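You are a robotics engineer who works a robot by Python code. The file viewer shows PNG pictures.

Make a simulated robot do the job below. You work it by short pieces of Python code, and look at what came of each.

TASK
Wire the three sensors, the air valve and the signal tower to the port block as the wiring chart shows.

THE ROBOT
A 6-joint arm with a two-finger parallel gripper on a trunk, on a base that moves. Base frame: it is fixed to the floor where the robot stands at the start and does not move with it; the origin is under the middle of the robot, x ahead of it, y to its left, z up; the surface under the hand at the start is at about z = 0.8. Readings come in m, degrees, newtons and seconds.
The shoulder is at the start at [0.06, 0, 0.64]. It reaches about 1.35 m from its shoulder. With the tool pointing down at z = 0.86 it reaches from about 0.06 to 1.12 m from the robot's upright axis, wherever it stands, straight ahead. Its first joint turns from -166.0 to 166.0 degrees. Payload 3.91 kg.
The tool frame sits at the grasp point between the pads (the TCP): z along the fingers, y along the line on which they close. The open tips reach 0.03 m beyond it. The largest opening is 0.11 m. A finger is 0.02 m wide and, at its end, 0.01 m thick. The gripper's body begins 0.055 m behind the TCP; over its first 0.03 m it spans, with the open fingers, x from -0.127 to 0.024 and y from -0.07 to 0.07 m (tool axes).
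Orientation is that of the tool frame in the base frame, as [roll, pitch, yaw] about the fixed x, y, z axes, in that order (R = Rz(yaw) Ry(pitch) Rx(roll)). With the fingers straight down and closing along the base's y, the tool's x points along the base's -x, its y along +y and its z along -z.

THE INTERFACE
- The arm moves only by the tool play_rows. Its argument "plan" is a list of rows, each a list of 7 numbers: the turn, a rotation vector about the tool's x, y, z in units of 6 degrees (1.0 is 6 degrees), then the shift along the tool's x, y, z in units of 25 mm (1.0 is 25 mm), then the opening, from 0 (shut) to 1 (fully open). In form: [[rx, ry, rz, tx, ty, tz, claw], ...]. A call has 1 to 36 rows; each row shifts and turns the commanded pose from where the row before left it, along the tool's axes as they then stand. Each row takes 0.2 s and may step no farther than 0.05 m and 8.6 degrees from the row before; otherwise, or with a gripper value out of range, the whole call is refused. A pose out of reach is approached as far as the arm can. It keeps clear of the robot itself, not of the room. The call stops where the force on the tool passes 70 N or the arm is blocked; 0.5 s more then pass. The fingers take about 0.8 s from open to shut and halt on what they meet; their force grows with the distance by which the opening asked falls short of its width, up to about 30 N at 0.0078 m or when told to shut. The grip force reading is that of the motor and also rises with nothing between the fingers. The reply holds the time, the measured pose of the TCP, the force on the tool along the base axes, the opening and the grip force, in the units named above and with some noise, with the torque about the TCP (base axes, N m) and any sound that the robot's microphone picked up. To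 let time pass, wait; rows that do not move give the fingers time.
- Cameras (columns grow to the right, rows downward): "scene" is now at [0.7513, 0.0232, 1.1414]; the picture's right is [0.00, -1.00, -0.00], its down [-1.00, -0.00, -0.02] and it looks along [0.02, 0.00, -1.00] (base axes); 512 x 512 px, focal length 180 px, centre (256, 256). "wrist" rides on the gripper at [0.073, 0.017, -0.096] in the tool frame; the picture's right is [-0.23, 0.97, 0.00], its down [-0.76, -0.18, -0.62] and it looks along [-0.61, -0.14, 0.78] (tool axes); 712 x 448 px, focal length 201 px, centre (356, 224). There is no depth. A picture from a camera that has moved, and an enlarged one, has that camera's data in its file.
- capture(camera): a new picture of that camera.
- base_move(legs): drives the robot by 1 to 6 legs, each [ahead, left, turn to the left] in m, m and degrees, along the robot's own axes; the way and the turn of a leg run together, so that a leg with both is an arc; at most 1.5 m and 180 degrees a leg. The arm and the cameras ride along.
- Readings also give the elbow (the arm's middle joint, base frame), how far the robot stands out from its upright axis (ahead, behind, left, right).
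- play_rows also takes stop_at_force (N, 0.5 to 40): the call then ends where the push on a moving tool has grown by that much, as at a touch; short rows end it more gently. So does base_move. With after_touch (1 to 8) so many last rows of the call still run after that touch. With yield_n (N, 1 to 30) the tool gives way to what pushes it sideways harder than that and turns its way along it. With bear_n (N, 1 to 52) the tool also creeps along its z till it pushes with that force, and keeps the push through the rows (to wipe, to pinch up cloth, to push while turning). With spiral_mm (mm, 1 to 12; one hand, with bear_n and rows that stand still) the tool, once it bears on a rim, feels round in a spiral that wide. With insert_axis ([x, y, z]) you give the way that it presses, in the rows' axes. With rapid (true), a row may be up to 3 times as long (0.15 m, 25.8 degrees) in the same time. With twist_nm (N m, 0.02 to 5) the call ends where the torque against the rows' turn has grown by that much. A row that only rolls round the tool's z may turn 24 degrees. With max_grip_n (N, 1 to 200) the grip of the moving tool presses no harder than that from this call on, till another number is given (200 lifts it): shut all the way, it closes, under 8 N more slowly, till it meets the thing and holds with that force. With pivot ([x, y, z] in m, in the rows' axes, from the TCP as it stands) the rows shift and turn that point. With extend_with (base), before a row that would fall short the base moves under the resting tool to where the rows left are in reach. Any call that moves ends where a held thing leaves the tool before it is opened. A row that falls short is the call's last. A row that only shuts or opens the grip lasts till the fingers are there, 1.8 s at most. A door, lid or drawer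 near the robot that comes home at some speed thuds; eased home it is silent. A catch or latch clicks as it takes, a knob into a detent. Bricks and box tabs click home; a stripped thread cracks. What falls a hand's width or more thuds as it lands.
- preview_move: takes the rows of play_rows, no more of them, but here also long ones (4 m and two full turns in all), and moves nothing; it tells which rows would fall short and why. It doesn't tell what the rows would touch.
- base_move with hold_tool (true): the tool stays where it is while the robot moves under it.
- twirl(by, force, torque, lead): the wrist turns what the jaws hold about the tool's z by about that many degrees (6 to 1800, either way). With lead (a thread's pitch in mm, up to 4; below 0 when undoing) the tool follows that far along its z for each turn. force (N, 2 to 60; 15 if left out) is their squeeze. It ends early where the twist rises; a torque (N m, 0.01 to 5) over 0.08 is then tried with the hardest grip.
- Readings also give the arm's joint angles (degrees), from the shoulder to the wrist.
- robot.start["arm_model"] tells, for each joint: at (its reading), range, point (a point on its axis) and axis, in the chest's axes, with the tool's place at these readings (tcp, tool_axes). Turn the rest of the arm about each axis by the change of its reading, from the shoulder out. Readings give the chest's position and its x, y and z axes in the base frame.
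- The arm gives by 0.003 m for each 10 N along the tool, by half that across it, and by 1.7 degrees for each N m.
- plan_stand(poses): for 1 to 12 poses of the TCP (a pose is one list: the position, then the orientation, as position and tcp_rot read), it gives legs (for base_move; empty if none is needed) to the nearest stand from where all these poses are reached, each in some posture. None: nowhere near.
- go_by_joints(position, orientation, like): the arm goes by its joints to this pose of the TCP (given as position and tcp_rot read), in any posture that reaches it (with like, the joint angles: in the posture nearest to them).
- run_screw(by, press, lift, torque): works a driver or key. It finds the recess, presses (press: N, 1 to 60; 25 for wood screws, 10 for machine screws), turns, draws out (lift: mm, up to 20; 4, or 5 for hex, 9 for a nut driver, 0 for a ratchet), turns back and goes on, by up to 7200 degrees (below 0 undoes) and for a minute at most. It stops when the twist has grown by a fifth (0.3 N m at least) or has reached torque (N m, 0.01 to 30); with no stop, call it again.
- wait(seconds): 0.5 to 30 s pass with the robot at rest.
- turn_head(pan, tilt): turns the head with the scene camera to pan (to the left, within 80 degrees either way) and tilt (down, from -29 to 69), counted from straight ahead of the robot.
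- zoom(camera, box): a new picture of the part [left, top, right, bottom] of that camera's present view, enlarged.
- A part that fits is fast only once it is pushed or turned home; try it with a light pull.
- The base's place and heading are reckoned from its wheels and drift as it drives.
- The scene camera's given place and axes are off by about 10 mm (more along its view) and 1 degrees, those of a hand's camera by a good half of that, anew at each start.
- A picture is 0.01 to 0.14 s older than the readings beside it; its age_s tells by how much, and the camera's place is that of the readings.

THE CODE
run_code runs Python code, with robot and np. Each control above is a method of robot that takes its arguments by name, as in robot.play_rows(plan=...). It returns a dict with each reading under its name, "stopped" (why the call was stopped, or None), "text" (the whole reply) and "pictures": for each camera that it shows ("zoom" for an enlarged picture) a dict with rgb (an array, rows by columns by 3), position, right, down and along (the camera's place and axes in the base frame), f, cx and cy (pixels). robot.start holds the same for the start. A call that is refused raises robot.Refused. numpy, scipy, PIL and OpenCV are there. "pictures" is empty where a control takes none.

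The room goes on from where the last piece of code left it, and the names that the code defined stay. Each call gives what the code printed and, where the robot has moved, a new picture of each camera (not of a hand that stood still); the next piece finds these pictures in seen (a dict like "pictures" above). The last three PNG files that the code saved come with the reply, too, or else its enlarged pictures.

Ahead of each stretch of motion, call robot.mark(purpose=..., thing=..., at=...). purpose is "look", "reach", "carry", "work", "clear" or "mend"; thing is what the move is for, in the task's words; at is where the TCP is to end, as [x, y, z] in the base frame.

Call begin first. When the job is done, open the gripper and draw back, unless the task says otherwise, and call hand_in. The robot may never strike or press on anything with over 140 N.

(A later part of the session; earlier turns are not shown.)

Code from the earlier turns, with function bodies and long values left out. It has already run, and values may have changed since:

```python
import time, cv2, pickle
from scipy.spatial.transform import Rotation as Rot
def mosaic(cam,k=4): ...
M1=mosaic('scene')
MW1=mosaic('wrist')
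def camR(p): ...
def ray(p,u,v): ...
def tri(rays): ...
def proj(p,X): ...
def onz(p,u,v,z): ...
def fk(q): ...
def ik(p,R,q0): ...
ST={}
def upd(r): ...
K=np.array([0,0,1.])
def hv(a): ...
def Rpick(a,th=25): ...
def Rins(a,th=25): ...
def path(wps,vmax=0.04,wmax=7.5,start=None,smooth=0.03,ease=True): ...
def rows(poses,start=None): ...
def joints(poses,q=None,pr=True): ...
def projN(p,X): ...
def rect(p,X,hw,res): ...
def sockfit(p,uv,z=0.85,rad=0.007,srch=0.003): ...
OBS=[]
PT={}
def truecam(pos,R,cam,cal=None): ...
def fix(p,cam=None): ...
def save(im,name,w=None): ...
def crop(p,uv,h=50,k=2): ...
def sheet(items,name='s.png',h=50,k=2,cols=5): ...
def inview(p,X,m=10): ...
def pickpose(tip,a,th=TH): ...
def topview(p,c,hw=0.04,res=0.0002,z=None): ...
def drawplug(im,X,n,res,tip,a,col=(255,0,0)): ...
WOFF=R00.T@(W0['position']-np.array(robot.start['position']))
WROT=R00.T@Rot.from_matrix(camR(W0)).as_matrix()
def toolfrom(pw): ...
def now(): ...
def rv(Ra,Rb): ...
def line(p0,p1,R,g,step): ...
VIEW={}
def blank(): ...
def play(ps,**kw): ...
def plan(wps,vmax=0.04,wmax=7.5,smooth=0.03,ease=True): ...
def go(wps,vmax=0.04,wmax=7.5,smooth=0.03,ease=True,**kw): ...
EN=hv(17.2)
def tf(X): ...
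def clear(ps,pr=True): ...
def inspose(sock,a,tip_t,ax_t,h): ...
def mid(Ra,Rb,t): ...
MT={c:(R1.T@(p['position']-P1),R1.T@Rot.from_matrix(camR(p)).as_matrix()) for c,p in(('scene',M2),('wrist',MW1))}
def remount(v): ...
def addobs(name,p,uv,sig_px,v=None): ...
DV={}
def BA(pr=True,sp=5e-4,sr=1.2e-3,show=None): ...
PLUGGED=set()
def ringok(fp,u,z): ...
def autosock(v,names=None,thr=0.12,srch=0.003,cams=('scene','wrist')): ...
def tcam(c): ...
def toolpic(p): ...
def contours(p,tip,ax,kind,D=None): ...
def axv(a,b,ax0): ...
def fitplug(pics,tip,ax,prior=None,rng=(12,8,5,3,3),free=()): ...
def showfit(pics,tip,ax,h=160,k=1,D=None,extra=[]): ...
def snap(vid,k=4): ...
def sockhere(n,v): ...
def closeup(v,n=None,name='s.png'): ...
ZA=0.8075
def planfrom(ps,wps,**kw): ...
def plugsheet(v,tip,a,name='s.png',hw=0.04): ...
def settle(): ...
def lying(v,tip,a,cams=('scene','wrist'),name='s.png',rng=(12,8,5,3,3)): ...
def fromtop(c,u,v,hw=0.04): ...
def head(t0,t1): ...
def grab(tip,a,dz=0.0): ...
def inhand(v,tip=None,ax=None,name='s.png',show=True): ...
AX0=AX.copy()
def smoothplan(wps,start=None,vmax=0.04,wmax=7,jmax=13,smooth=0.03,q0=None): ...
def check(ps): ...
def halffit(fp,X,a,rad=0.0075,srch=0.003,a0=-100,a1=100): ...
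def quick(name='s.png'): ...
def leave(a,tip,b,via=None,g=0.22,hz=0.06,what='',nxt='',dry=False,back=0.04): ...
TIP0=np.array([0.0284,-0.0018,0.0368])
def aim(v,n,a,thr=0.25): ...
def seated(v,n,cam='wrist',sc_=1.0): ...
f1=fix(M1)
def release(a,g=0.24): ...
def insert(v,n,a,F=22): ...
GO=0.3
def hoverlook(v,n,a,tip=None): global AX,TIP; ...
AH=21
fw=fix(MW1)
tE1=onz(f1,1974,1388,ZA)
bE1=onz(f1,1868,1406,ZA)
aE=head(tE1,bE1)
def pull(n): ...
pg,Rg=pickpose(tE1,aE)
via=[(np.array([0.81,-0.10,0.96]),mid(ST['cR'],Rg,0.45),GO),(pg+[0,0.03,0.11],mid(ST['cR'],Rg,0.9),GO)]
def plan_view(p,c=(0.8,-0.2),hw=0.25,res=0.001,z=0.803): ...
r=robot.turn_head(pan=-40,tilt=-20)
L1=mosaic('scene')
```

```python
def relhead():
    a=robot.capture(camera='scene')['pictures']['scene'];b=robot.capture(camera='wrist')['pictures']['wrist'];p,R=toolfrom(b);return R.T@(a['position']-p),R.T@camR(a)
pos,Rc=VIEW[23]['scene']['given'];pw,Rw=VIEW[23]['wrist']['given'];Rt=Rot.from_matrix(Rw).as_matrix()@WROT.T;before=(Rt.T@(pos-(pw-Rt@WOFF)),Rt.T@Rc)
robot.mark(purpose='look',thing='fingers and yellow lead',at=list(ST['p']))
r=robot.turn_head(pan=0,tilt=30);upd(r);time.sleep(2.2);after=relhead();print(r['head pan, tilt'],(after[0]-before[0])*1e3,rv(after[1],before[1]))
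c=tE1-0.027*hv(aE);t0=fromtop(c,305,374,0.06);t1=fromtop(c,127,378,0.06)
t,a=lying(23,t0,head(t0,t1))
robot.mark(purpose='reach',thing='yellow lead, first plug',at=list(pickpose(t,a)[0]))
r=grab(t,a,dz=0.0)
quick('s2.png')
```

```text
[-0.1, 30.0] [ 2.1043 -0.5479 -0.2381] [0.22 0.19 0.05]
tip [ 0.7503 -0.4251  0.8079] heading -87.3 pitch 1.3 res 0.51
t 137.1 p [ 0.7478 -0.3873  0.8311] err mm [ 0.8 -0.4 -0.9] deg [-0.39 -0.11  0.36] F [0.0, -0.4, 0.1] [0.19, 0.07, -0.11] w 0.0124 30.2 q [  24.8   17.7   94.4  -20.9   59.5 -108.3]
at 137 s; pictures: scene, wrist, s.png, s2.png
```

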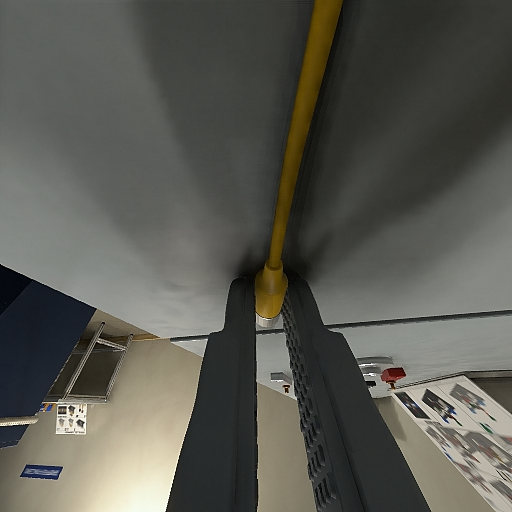

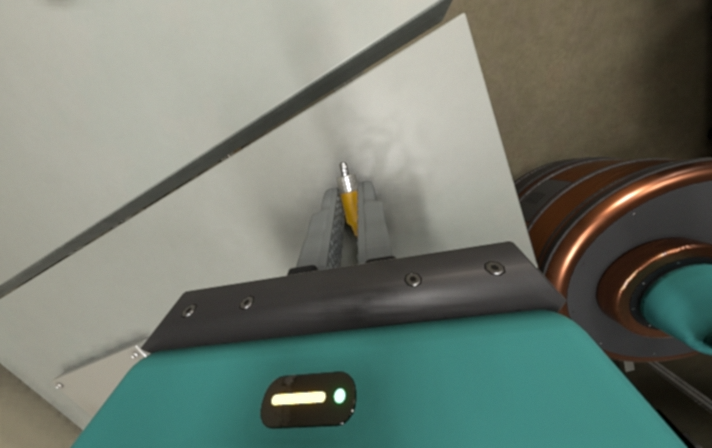

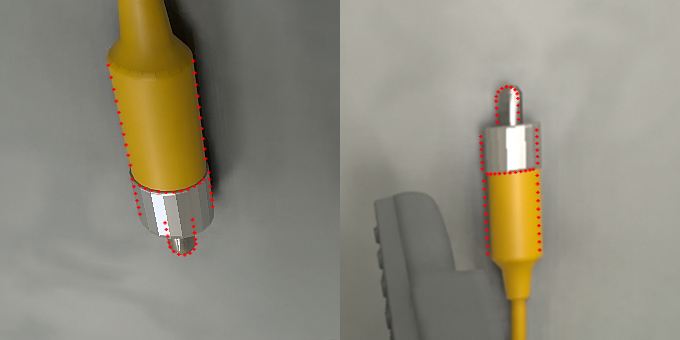

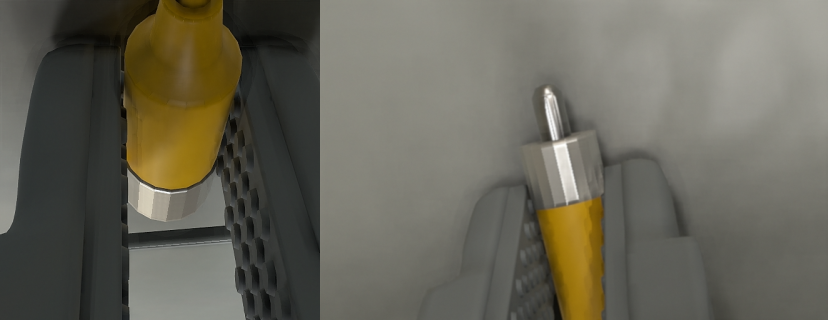

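```python
TIP,AX=TIP0-0.002*AX0,AX0.copy();R0=ST['cR']
wps=[(ST['cp']+[-0.003,0.01,0.05],R0,0),(np.array([0.705,-0.15,0.925]),Rins(-42,45),0),(np.array([0.69,0.10,0.925]),Rins(-35,25),0),(np.array([0.68,0.21,0.92]),Rins(-33,22),0)]
ps=smoothplan(wps,vmax=0.035);ps+=[ps[-1]];Q=check(ps)
robot.mark(purpose='carry',thing='yellow lead, first plug, to the gate sensor',at=list(PT['GATE']+[-0.024,-0.003,0.028]))
r=play(ps);settle();snap(24)
save(VIEW[24]['scene']['rgb'][500:1500,900:2048],'s.png',w=900)
```

```text
n 35 end [-34.   1. 119. -80.  60. 113.] min [ -34.   -5.   92.  -80.   35. -109.] max [ 25.  18. 121.  -8.  63. 113.] maxstep [ 4.  1.  2.  7.  3. 12.]
clear {'head': (48, 0), 'body': (86, 0), 'wcam': (70, 33), 'fing': (11, 0), 'tip': (17, 0)}
every row is in reach
t 145.0 p [0.6795 0.2083 0.9184] err mm [-0.5 -1.7 -1.6] deg [-0.21  0.02  0.14] F [0.1, -0.5, -0.9]  w 0.0125 29.9 q [-34.2   1.  119.2 -80.8  60.  113.2]
settled by [0. 0. 0.] err to cmd [-0.5 -1.7 -1.6]
at 145 s; pictures: scene, wrist, s.png
```

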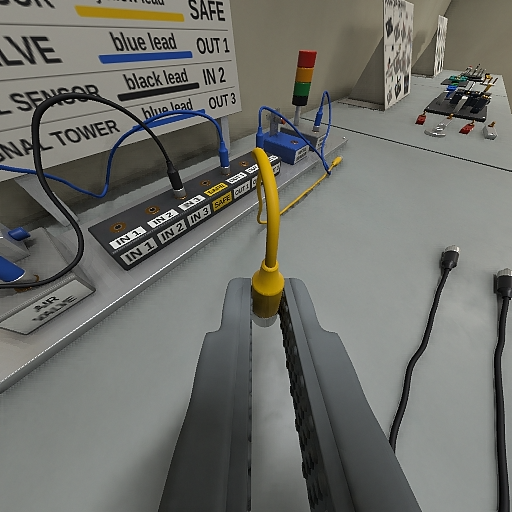

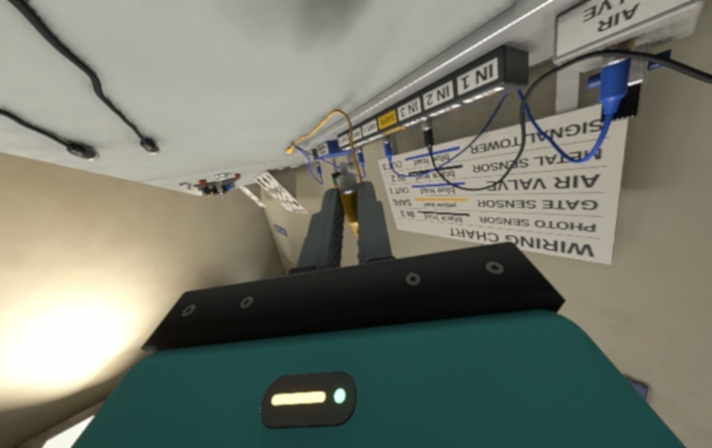

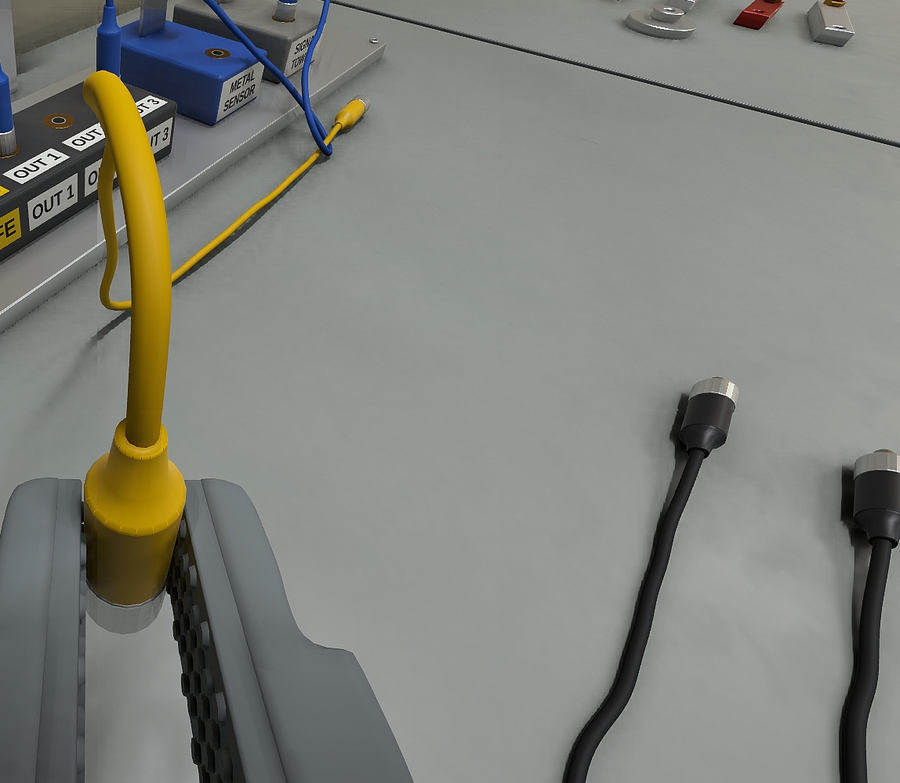

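```python
def loopzoom(X=(0.90,-0.12,0.82),h=42):
    p=robot.capture(camera='scene')['pictures']['scene'];u=proj(fix(p,'scene'),np.array(X))
    return robot.zoom(camera='scene',box=[u[0]-h,u[1]-h,u[0]+h,u[1]+h])['pictures']['zoom']['rgb']
z1=loopzoom()
c=ST['cp'].copy();tgt=np.array([0.665,0.32,0.915])
ps=line(c,tgt,ST['cR'],0,0.005)
r=play(ps,stop_at_force=4)
z2=loopzoom();save(np.hstack([z1,z2]),'s.png')
```

```text
t 150.2 p [0.6664 0.3179 0.9119] err mm [ 1.4 -2.1 -3.1] deg [-0.24  0.04  0.04] F [0.9, -0.1, 0.3]  w 0.0124 29.5 q [-43.5   6.6 113.3 -76.7  67.9 114.5]
at 150 s; pictures: scene, wrist, s.png
```

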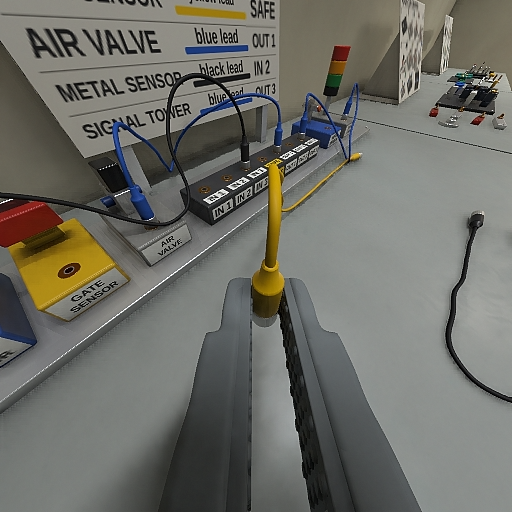

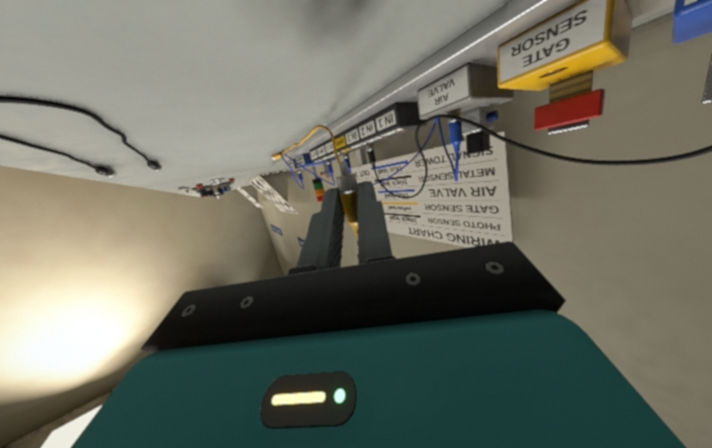

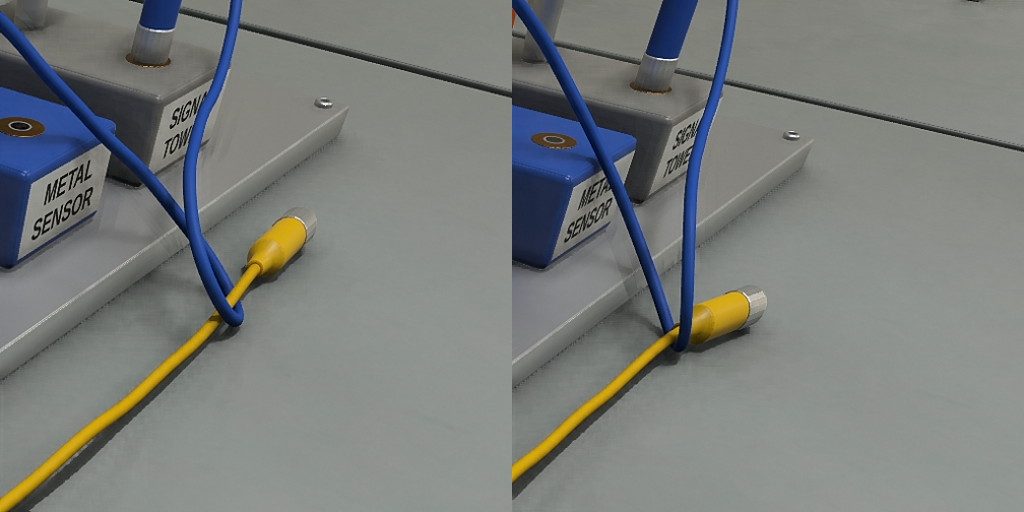

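```python
c=ST['cp'].copy();tgt=np.array([0.66,0.405,0.915])
ps=line(c,tgt,ST['cR'],0,0.005);ps+=[ps[-1]]*2
r=play(ps,stop_at_force=4)
z2=loopzoom((0.89,-0.06,0.83));save(z2,'s.png')
```

```text
t 155.0 p [0.661  0.4039 0.9118] err mm [ 1.  -1.1 -3.2] deg [-0.18 -0.    0.23] F [0.0, -0.7, -0.6] [-0.15, -0.06, 0.17] w 0.0124 30.4 q [-49.1  11.7 106.8 -74.   73.  114.5]
at 155 s; pictures: scene, wrist, s.png
```

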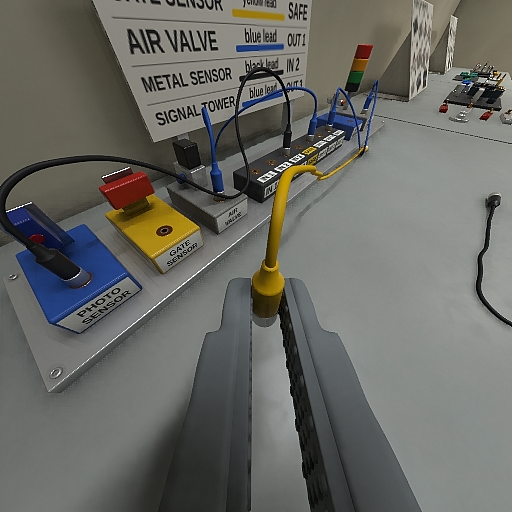

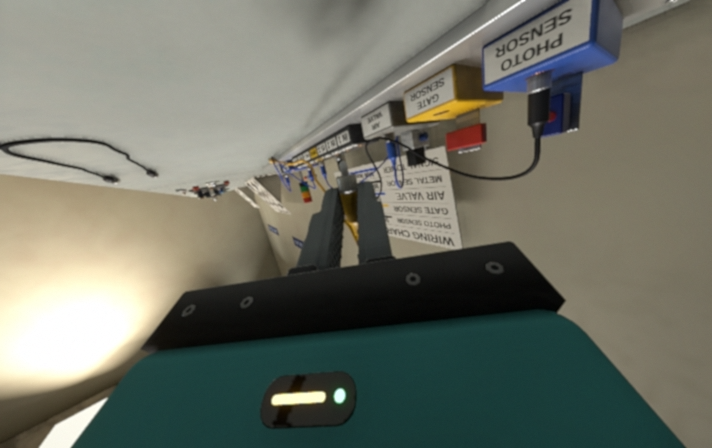

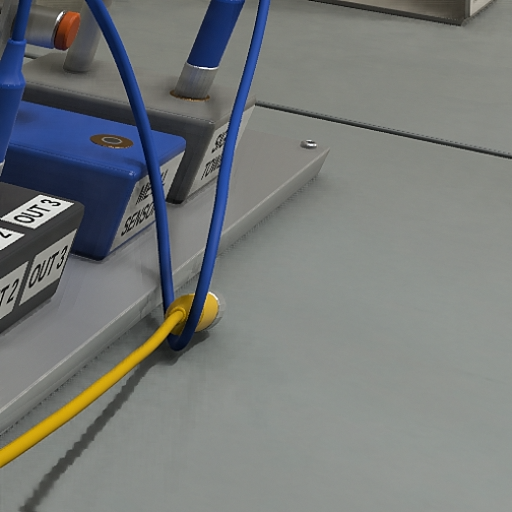

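```python
c=ST['cp'].copy();tgt=np.array([0.625,0.47,0.925])
ps=line(c,tgt,ST['cR'],0,0.005);ps+=[ps[-1]]*2
r=play(ps,stop_at_force=3)
z2=loopzoom((0.88,-0.04,0.84));save(z2,'s.png')
```

```text
t 158.6 p [0.6242 0.4705 0.921 ] err mm [-0.8  0.5 -4. ] deg [-0.19  0.12  0.14] F [-0.3, 1.0, 0.0] [0.1, 0.25, -0.35] w 0.0124 30.0 q [-54.8  14.  102.5 -71.2  78.4 114.2]
at 159 s; pictures: scene, wrist, s.png
```

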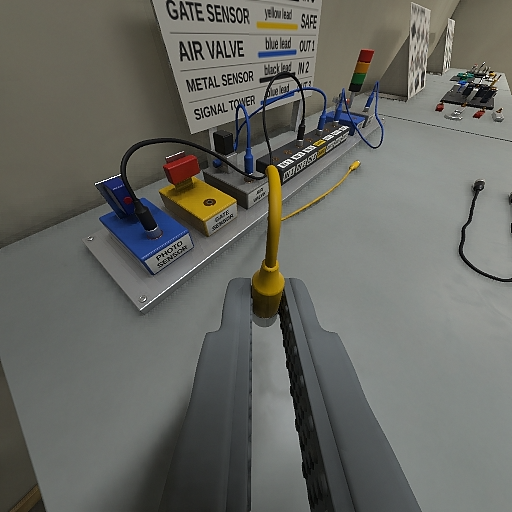

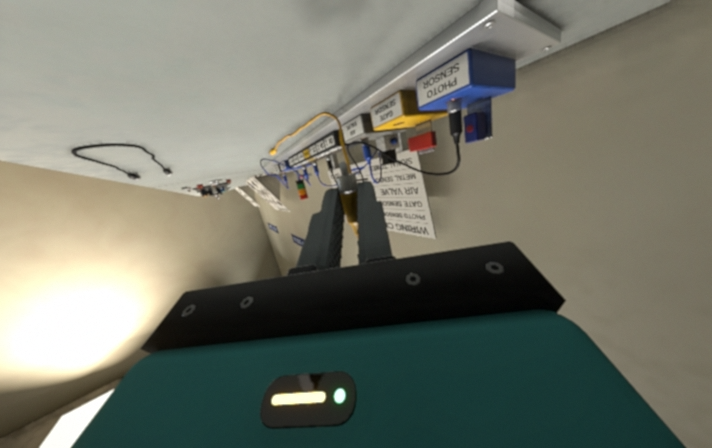

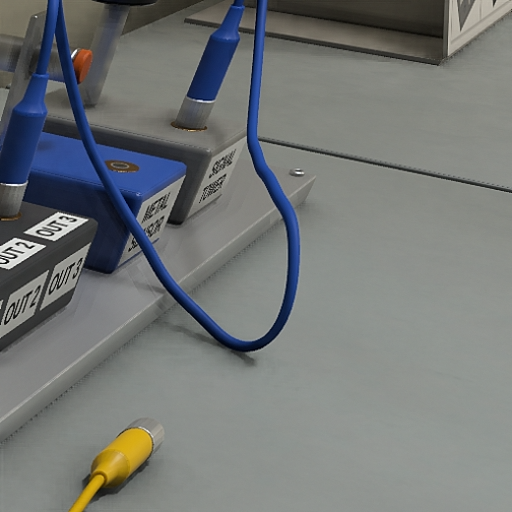

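```python
settle();snap(25)
save(VIEW[25]['scene']['rgb'][500:1000,400:1150],'s.png');save(VIEW[25]['wrist']['rgb'][330:780,1330:2000],'s2.png')
```

```text
settled by [0. 0. 0.] err to cmd [-0.8  0.5 -4. ]
at 159 s; pictures: s.png, s2.png
```

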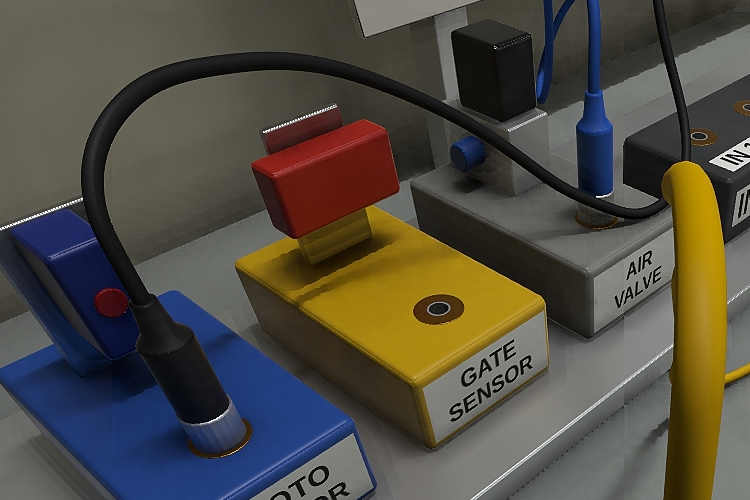

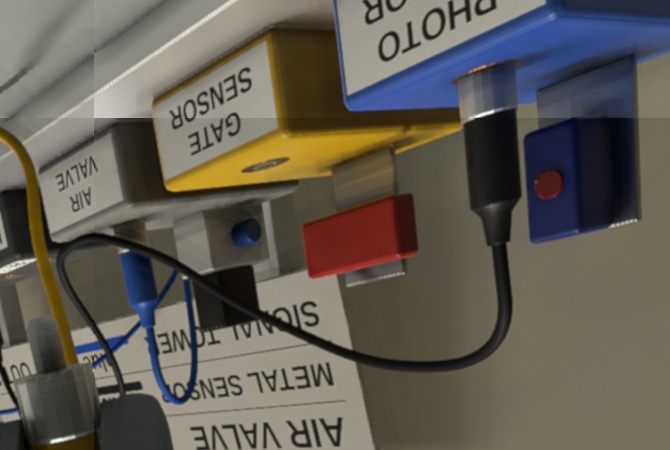

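```python
def curve3d(pa,A,pb,B):
    B=np.array(B,float);s=np.linspace(0,len(B)-1,300);Bd=np.stack([np.interp(s,np.arange(len(B)),B[:,k]) for k in(0,1)],1);out=[];j0=0
    for a in A:
        ra=ray(pa,*a);res=[tri([ra,ray(pb,*b)]) for b in Bd];e=np.array([x[1][0] for x in res]);e[:j0]=9
        loc=[j for j in range(1,len(e)-1) if e[j]<=e[j-1] and e[j]<=e[j+1] and e[j]<0.0012] or [int(e.argmin())]
        j=loc[0];j0=j;out.append((res[j][0],e[j]))
    return out
A=np.array([(140,298),(95,180),(125,100),(200,68),(290,62),(370,80),(440,110),(500,145),(560,185),(620,212),(660,208)])+[400,500]
B=np.array([(498,245),(504,290),(497,335),(470,360),(425,367),(370,360),(320,342),(270,317),(220,292),(170,265),(130,246),(100,240),(75,243),(61,258)])+[1330,330]
g=tf(PT['GATE'])
for X,e in curve3d(fix(VIEW[25]['scene']),A,fix(VIEW[25]['wrist']),B): print(np.round((tf(X)-g)*1e3),round(e*1e3,1))
fs=fix(VIEW[25]['scene']);print(onz(fs,358*4,162*4,ZA),onz(fs,349.5*4,172*4,ZA))
```

```text
[-83.  -6.  47.] 0.0
[-76.   3.  68.] 0.8
[-58.  21.  74.] 0.0
[-40.  19.  77.] 0.0
[-16.  20.  72.] 0.2
[ 5. 19. 62.] 0.0
[25. 16. 50.] 0.2
[41.  7. 37.] 0.0
[57. -3. 21.] 0.1
[ 78. -14.   7.] 0.1
[ 97. -17.   2.] 0.0
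[0.8416 0.0575 0.8075] [0.8208 0.1123 0.8075]
at 159 s; pictures: none, as the robot has not moved
```

```python
TIP,AX=inhand(25,tip=TIP,show=False);AX=AX0.copy();AH=8
ph,Rh=inspose(PT['GATE'],AH,TIP,AX,0.025)
wps=[(ph-0.07*hv(AH)+[0,0.015,0.012],Rins(2,21),0),(ph,Rh,0)]
ps=smoothplan(wps,vmax=0.025);ps+=[ps[-1]];Q=check(ps)
r=play(ps);hoverlook(26,'GATE',AH,TIP)
def fshift(v,ref=20):
    a=cv2.cvtColor(VIEW[ref]['scene']['rgb'],cv2.COLOR_RGB2GRAY).astype(np.float32);b=cv2.cvtColor(VIEW[v]['scene']['rgb'],cv2.COLOR_RGB2GRAY).astype(np.float32)
    G=lambda x:cv2.GaussianBlur(np.hypot(cv2.Sobel(np.log(x+10),cv2.CV_32F,1,0),cv2.Sobel(np.log(x+10),cv2.CV_32F,0,1)),(0,0),1.2)
    a,b=G(a),G(b);out=[]
    for (x0,y0,x1,y1) in((895,1100,1005,1230),(1150,1100,1270,1230)):
        m=cv2.matchTemplate(b[y0-15:y1+15,x0-15:x1+15],a[y0:y1,x0:x1],cv2.TM_CCOEFF_NORMED);j,i=np.unravel_index(m.argmax(),m.shape);out.append((i-15,j-15,round(float(m.max()),2)))
    return out
for v in (7,13,15,17,22,24,26,6,12): print(v,VIEW[v]['w'],fshift(v))
```

```text
in hand: tip [ 0.0272 -0.0011  0.0364] pitch 17.8 ay -0.004 res 0.77
n 11 end [ -35.   13.  107. -106.   27.  118.] min [ -54.    9.  103. -106.   27.  110.] max [-35.  14. 110. -72.  76. 118.] maxstep [3. 1. 2. 5. 8. 2.]
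clear {'head': (147, 9), 'body': (101, 9), 'wcam': (52, 9), 'fing': (42, 9), 'tip': (23, 9)}
every row is in reach
t 161.2 p [0.7987 0.416  0.9036] err mm [-0.2  0.6 -3.2] deg [-0.24 -0.24 -0.05] F [-0.6, -0.3, -0.2]  w 0.0124 30.1 q [ -35.4   12.3  107.8 -107.1   27.1  118.6]
settled by [0. 0. 0.] err to cmd [-0.2  0.6 -3.2]
in hand: tip [ 0.0255 -0.0011  0.0361] pitch 18.8 ay 0.002 res 1.1
s26 IN2 [-6.9  1. ] 0.018; s26 GATE [-4.9 -0.2] 0.083; 
socket - tip mm [ -0.1   0.3 -24.3] tilt [-0.7 -0.3] DV [-0.1 -0.6  0.5]
7 0.0126 [(np.int64(0), np.int64(-1), 0.54), (np.int64(2), np.int64(-1), 0.93)]
13 0.012 [(np.int64(0), np.int64(1), 0.49), (np.int64(-1), np.int64(1), 0.58)]
15 0.0123 [(np.int64(1), np.int64(15), 0.47), (np.int64(1), np.int64(0), 0.83)]
17 0.0127 [(np.int64(1), np.int64(-2), 0.5), (np.int64(3), np.int64(-1), 0.86)]
22 0.0119 [(np.int64(1), np.int64(-1), 0.52), (np.int64(0), np.int64(-1), 0.93)]
24 0.0125 [(np.int64(-7), np.int64(2), 0.53), (np.int64(-5), np.int64(2), 0.86)]
26 0.0124 [(np.int64(-5), np.int64(-2), 0.44), (np.int64(-4), np.int64(-3), 0.65)]
6 0.0127 [(np.int64(9), np.int64(4), 0.43), (np.int64(15), np.int64(6), 0.74)]
12 0.012 [(np.int64(7), np.int64(4), 0.46), (np.int64(11), np.int64(5), 0.78)]
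at 161 s; pictures: scene, wrist, s.png
```

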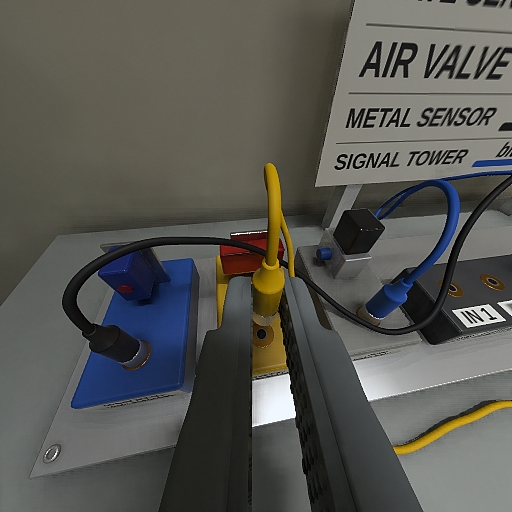

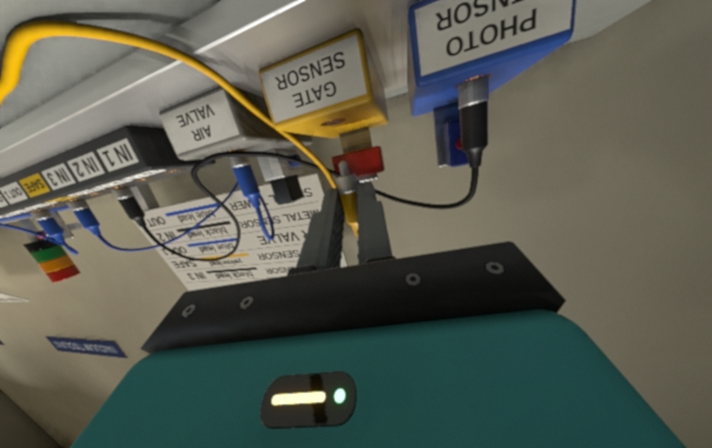

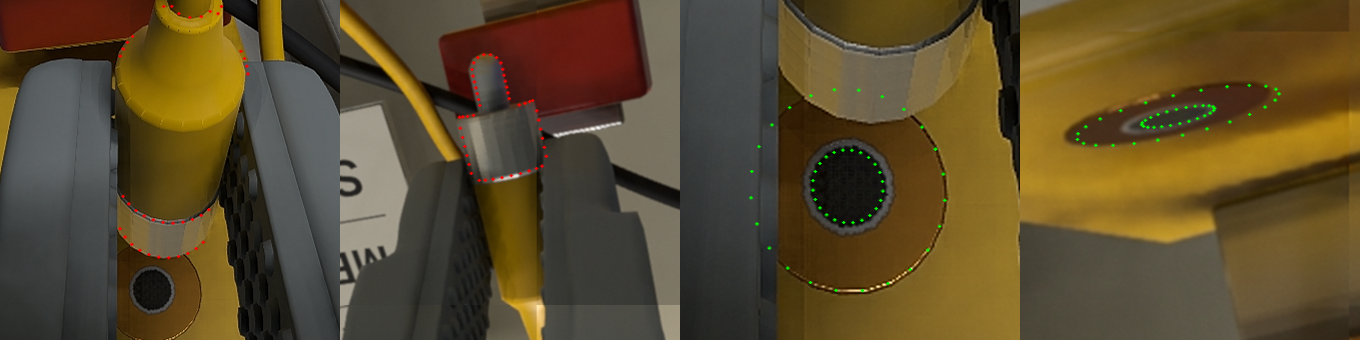

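```python
MT_OLD=MT['scene'];piv=np.array([-0.0847,0,-0.129]);Rx=Rot.from_euler('x',0.25,degrees=True).as_matrix()
MT['scene']=(piv+Rx@(MT_OLD[0]-piv),Rx@MT_OLD[1])
OBS[:]=[o for o in OBS if o['v']!=26];DV.pop(26,None);remount(26)
def relook(v,n,a,tip=None):
    global TIP,AX
    TIP,AX=inhand(v,tip=tip,show=False);autosock(v);BA(pr=False,sp=1.2e-3);im=aim(v,n,a)
    pics=[(toolpic(VIEW[v]['scene']),'hs'),(toolpic(VIEW[v]['wrist']),'hw')]
    save(np.hstack([showfit(pics,TIP,AX,h=170,k=1),im]),'s.png')
relook(26,'GATE',AH,TIP)
```

```text
in hand: tip [ 0.0255 -0.0015  0.0361] pitch 18.7 ay 0.009 res 0.99
s26 IN2 [3.7 3.5] 0.016; s26 GATE [ 0.9 -0.1] 0.082; 
socket - tip mm [ -0.4   0.  -23.6] tilt [-0.8  0.1] DV [ 0.2 -0.   0.1]
at 161 s; pictures: s.png
```

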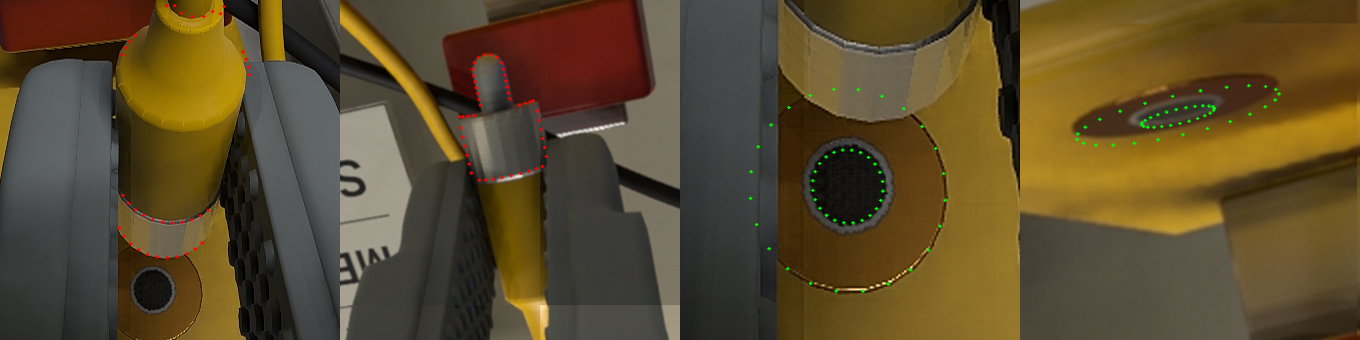

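```python
AX=AX0.copy()
ok=insert(26,'GATE',AH);print(ok);quick()
```

```text
t 166.2 p [0.7991 0.4145 0.8699] err mm [ 0.5 -0.7 11.7] deg [-0.14 -0.73 -0.26] F [-0.3, -1.1, 2.9]  w 0.0124 29.8 q [ -35.5   13.8  109.8 -113.8   28.6  126.4]
  > heard: snap
  > stopped in row 23: the force on the tool changed by as much as was asked; the commanded pose now lies on the row's line, as far along as the tool got
depth [-1.   1.4  9.9]
t 167.3 p [0.7996 0.4145 0.8704] err mm [ 1.  -0.7 -2.2] deg [-0.29  0.16 -0.15] F [-0.2, 0.5, -8.4] [-0.55, 0.88, -6.41] w 0.0124 30.2 q [ -35.4   13.7  109.5 -111.6   27.8  124.3]
rose mm 0.5
True
at 167 s; pictures: scene, wrist, s.png
```

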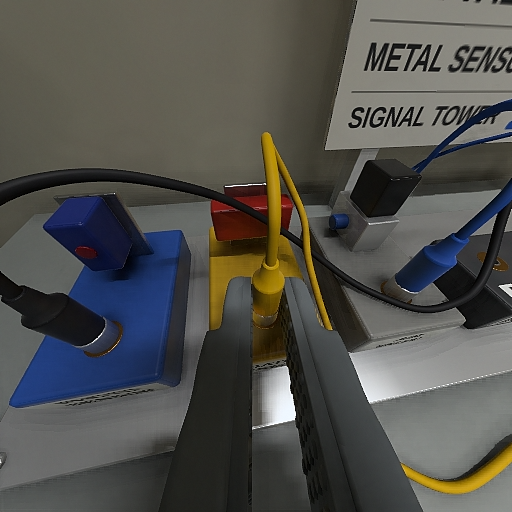

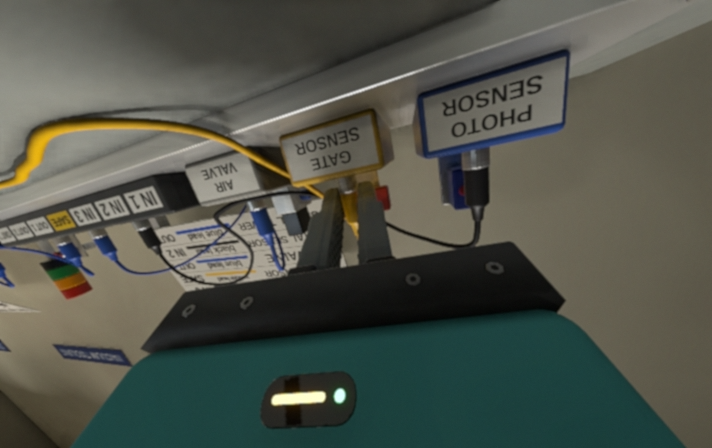

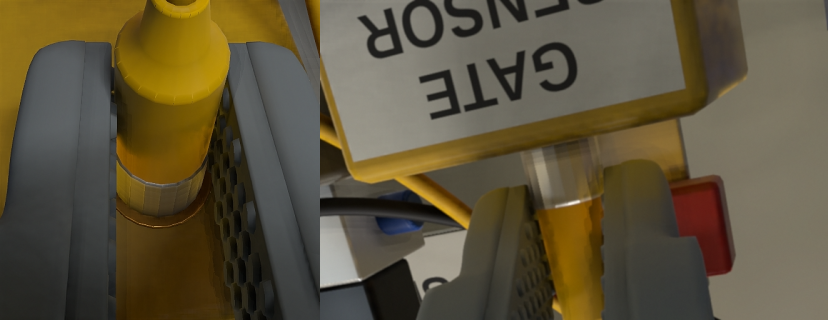

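```python
PLUGGED.add('GATE')
tE=np.array([0.8416,0.0575,ZA]);pg,Rg=pickpose(tE,-69)
ps=release(AH,0.22);c=ps[-1][0];R0=ST['cR']
ps=ps+smoothplan([(c-0.045*hv(AH)+0.02*K,R0,0.22),(np.array([0.765,0.24,0.96]),mid(R0,Rg,0.6),GO)],start=ps[-1],smooth=0.02);ps+=[ps[-1]];check(ps)
robot.mark(purpose='reach',thing='yellow lead, second plug (after letting go at the gate sensor)',at=list(pg))
r=play(ps);settle();snap(27);autosock(27)
save(plan_view(VIEW[27]['scene'],c=(0.82,0.12),hw=0.16,res=0.0005,z=ZA),'s.png')
```

```text
n 24 end [-19.   6.  97.  -2.  51. -54.] min [ -37.    4.   97. -113.   14.  -54.] max [-19.  14. 113.  -1.  51. 125.] maxstep [ 2.  2.  2. 10.  6. 13.]
clear {'head': (110, 0), 'body': (64, 0), 'wcam': (16, 0), 'fing': (6, 0), 'tip': (-14, 0)}
every row is in reach
t 172.7 p [0.764  0.241  0.9584] err mm [-1.   1.  -1.6] deg [-0.33 -0.03 -0.08] F [0.4, 0.0, 0.6]  w 0.0326 0.1 q [-19.3   6.   97.   -2.   51.2 -53.9]
settled by [0. 0. 0.] err to cmd [-1.   1.  -1.6]
s27 IN1 [ 3.6 -5.2] 0.01; s27 IN2 [ 3.4 -4.8] 0.012; s27 SAFE [ 2.2 -4.5] 0.007; s27 OUT2 [ 1.7 -4.2] 0.016; w27 IN1 [0.5 0.3] 0.011; w27 IN2 [0.4 0.9] 0.012; w27 SAFE [1.4 2.3] 0.016; w27 OUT2 [2.5 4.6] 0.02;
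at 173 s; pictures: scene, wrist, s.png
```

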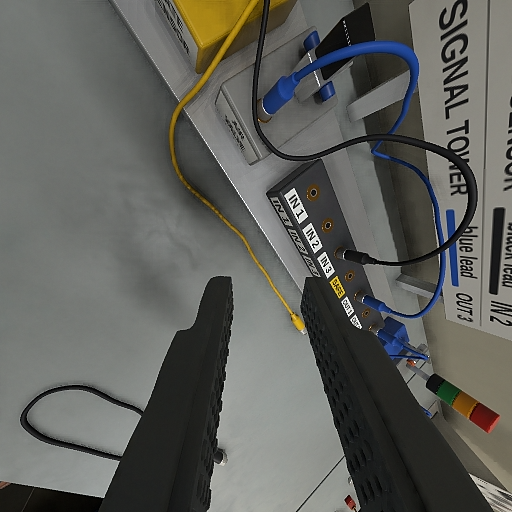

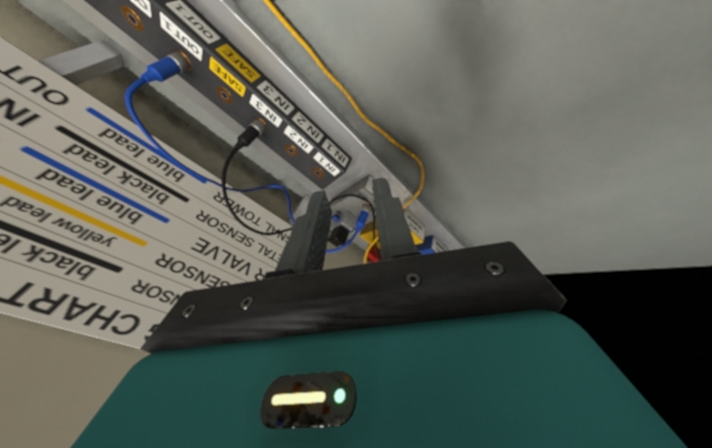

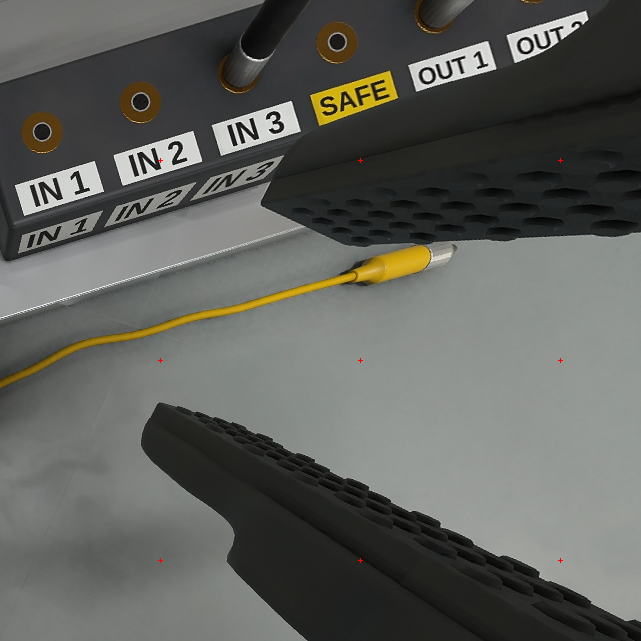

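```python
BA(pr=False,sp=1.2e-3)
print(ST['r']['stands out'],ST['p'],'ahead of TCP',ST['r']['stands out'][0]-ST['p'][0],'X in tool',ST['R'][0])
e=ST['R'][0]
for nm,pt in(('head front top',(-.078,0,-.0335)),('head back top',(-.111,0,-.091)),('neck',(-.11,0,-.129)),('finger',(-.01,-.028,.03)),('body',(-.024,-.058,-.055))): print(nm,round(float(e@np.array(pt)),4))
# plate edge and block front from the first view
f1=fix(M1)
for uv in((700,577+700),(900,517+700),(1100,458+700)): print('plate edge n',tf(onz(f1,*uv,0.8105)))
for uv in((443,574+700),(1081,394+700)): print('block front top n',tf(onz(f1,*uv,0.8445)))
im=plan_view(M1,c=(0.88,0.10),hw=0.08,res=0.0003,z=0.8105);im2=plan_view(VIEW[27]['scene'],c=(0.88,0.10),hw=0.08,res=0.0003,z=0.8105);save(np.hstack([im,im2]),'s.png')
```

```text
[0.802, 0.305, 0.343, 0.305] [0.764  0.241  0.9584] ahead of TCP 0.038000000000000034 X in tool [-0.2242 -0.8815  0.4156]
head front top 0.0036
head back top -0.0129
neck -0.029
finger 0.0394
body 0.0336
plate edge n [-0.0514 -0.0566  0.8105]
plate edge n [ 0.0463 -0.0562  0.8105]
plate edge n [ 0.1531 -0.0563  0.8105]
block front top n [-0.1455 -0.0327  0.8445]
block front top n [ 0.1479 -0.0321  0.8445]
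at 173 s; pictures: s.png
```

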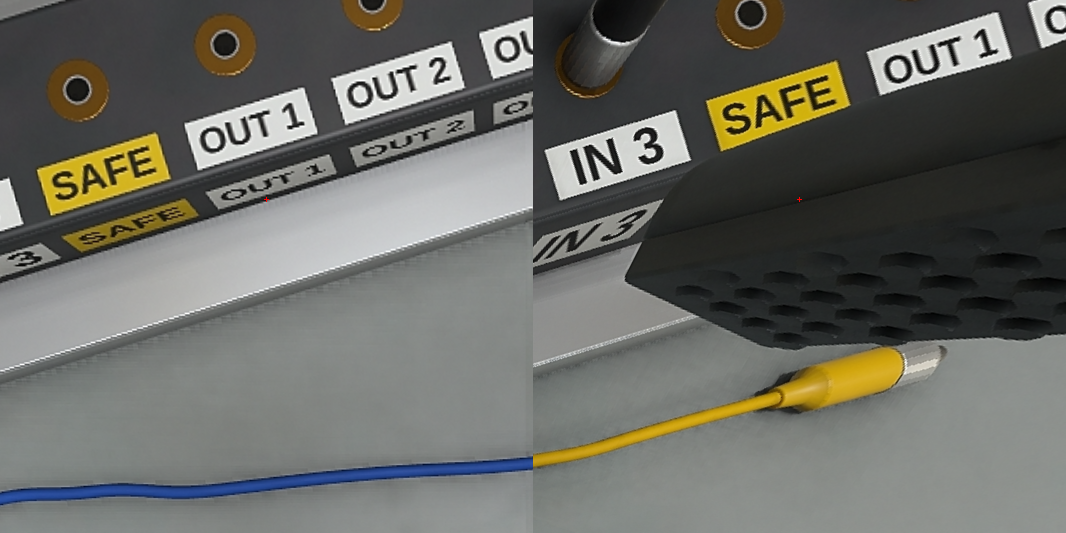

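```python
tE=np.array([0.8555,0.052,ZA]);aE=-74;GO=0.24
pg,Rg=pickpose(tE,aE)
ps=smoothplan([(pg+[-0.015,0.02,0.085],mid(ST['cR'],Rg,0.85),GO),(pg+0.055*K,Rg,GO)],vmax=0.03,smooth=0.02);ps+=[ps[-1]];check(ps)
robot.mark(purpose='reach',thing='yellow lead, second plug',at=list(pg))
r=play(ps);settle();snap(28);t,a=lying(28,tE,aE);print(tf(t),tf(t-0.031*hv(a)))
```

```text
n 11 end [-12.  19.  86. -21.  74. -89.] min [-19.   7.  86. -21.  53. -89.] max [-12.  19.  96.  -2.  74. -56.] maxstep [1. 2. 2. 3. 4. 5.]
clear {'head': (48, 9), 'body': (86, 9), 'wcam': (185, 9), 'fing': (45, 9), 'tip': (62, 9)}
every row is in reach
t 175.4 p [0.8444 0.0877 0.8905] err mm [ 0.9 -0.8  1.9] deg [-0.19 -0.44 -0.06] F [-0.8, -0.4, -0.8]  w 0.0267 0.0 q [-11.5  18.7  86.6 -21.1  73.7 -88.4]
settled by [0. 0. 0.] err to cmd [ 0.9 -0.8  1.9]
tip [0.8575 0.0522 0.8067] heading -75.1 pitch 0.7 res 0.97
[ 0.0706 -0.0869  0.8067] [ 0.0397 -0.0857  0.8067]
at 175 s; pictures: scene, wrist, s.png
```

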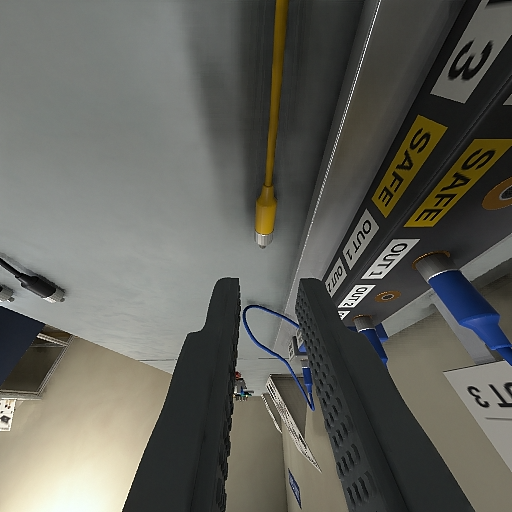

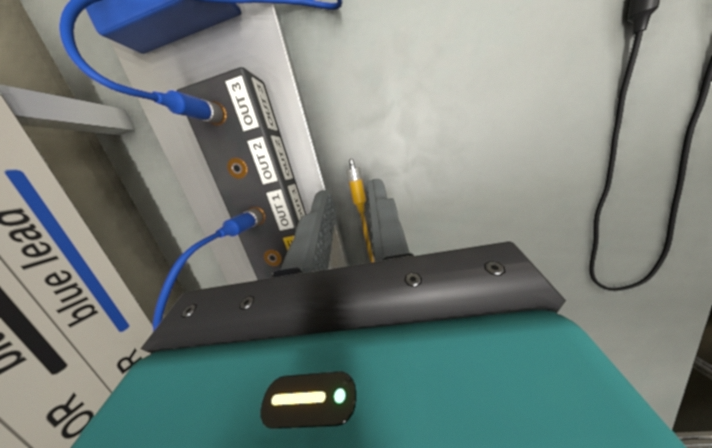

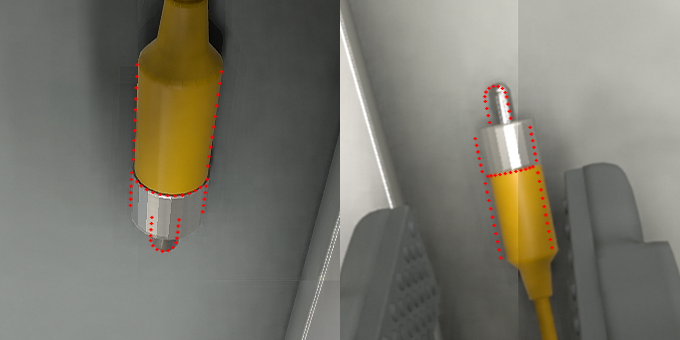

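```python
SG=0.032
r=grab(t-0.002*EN,-74.5,dz=0.0)
SG=0.031;GO=0.3
if 0.0105<r['gripper_width']<0.0145 and abs(r['position'][2]-0.832)<0.0025:
    TIP,AX=TIP0.copy(),AX0.copy();AH=27;R0=ST['cR']
    ph,Rh=inspose(PT['SAFE'],AH,TIP,AX,0.025)
    wps=[(ST['cp']+[-0.008,0,0.05],R0,0),(np.array([0.825,0.095,0.925]),mid(R0,Rh,0.7),0),(ph-0.05*hv(AH)+0.012*K,Rh,0),(ph,Rh,0)]
    ps=smoothplan(wps,smooth=0.02);ps+=[ps[-1]];Q=check(ps)
    robot.mark(purpose='carry',thing='yellow lead, second plug, to SAFE',at=list(ph-0.034*K))
    r=play(ps);hoverlook(29,'SAFE',AH)
```

```text
t 177.7 p [0.8437 0.0889 0.8336] err mm [ 0.1 -0.2  1.6] deg [-0.39 -0.11 -0.2 ] F [0.0, 0.0, 0.6] [-0.21, -0.38, 0.26] w 0.0123 30.2 q [-11.7  20.3  90.5 -21.8  69.  -85.7]
n 22 end [  -4.   12.  108.  111.   23. -121.] min [ -12.    7.   88.  -21.   23. -121.] max [ -1.  20. 111. 111.  72. -78.] maxstep [ 1.  2.  2. 13.  4.  8.]
clear {'head': (5, 0), 'body': (43, 0), 'wcam': (53, 20), 'fing': (1, 0), 'tip': (19, 0)}
every row is in reach
t 182.4 p [0.8977 0.1359 0.9094] err mm [0.  1.3 1.5] deg [-0.18 -0.09  0.14] F [0.4, 0.1, -0.4]  w 0.0123 29.7 q [  -4.    11.6  107.9  110.3   23.2 -120.3]
settled by [0. 0. 0.] err to cmd [0.  1.3 1.5]
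in hand: tip [ 0.0298 -0.0001  0.034 ] pitch 12.9 ay 0.03 res 0.51
s29 IN1 [ 2.9 -6.8] 0.008; s29 IN2 [ 1.1 -7.1] 0.011; s29 SAFE [-3.1 -7.2] 0.024; s29 OUT2 [-8.1 -8. ] 0.006; w29 IN1 [ 0.1 -2.2] 0.095; w29 OUT2 [ 6.6 -0.8] 0.083; 
socket - tip mm [  4.3  -0.4 -26.5] tilt [-6.7 -1.7] DV [-0.8 -1.   0.3]
at 182 s; pictures: scene, wrist, s.png
```

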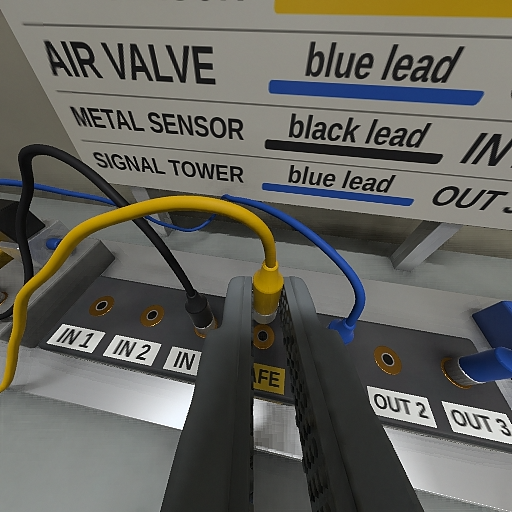

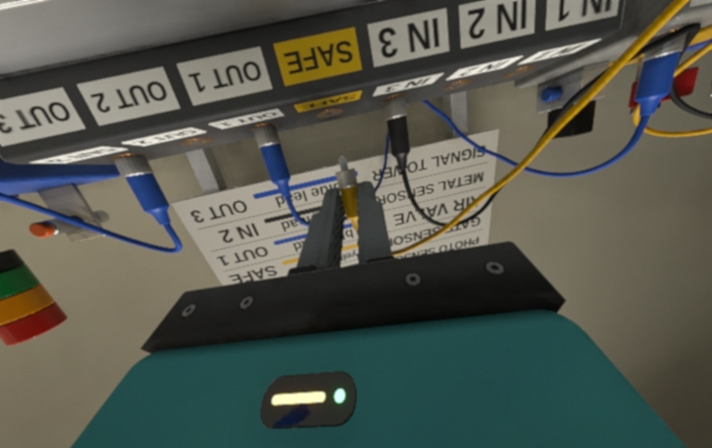

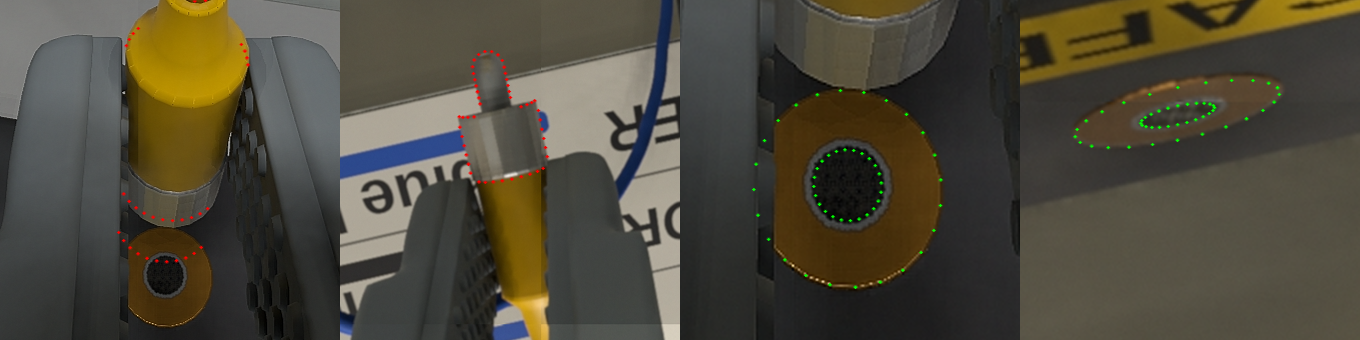

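```python
relook(29,'SAFE',AH,np.array([0.0282,-0.0018,0.039]))
```

```text
in hand: tip [ 0.0274 -0.001   0.0392] pitch 19.8 ay 0.01 res 0.76
s29 IN1 [ 2.7 -6.2] 0.009; s29 IN2 [ 0.8 -6.4] 0.01; s29 SAFE [-2.9 -6.6] 0.024; s29 OUT2 [-7.7 -7.5] 0.007; w29 IN1 [-1.  -0.9] 0.094; w29 OUT2 [ 6.4 -1. ] 0.083; 
socket - tip mm [ -1.2  -2.2 -27.1] tilt [-0.1  0.4] DV [-0.8 -1.   0.3]
at 182 s; pictures: s.png
```

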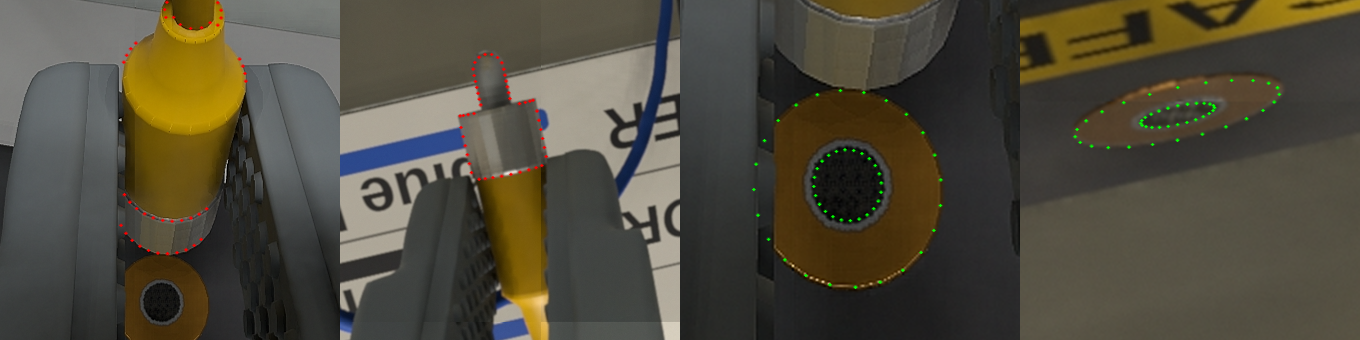

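```python
AX=np.array([np.cos(np.radians(20.2)),0,np.sin(np.radians(20.2))])
ok=insert(29,'SAFE',AH);print(ok);quick()
```

```text
t 187.4 p [0.8971 0.1323 0.8733] err mm [ 0.4 -0.2 17.3] deg [ 0.32 -0.85  0.22] F [-4.3, 2.2, 2.1]  w 0.0123 29.5 q [  -3.8   13.2  110.2  118.4   25.4 -129. ]
  > heard: snap
  > stopped in row 23: the force on the tool changed by as much as was asked; the commanded pose now lies on the row's line, as far along as the tool got
depth [-0.8  1.1  8.8]
t 188.5 p [0.8974 0.1325 0.8738] err mm [ 0.7 -0.  -2.1] deg [ 0.19 -0.13  0.18] F [-1.9, 2.9, -4.6] [-2.07, 3.5, -3.37] w 0.0123 29.6 q [  -3.9   13.1  110.   116.9   24.6 -127.2]
rose mm 0.5
True
at 189 s; pictures: scene, wrist, s.png
```

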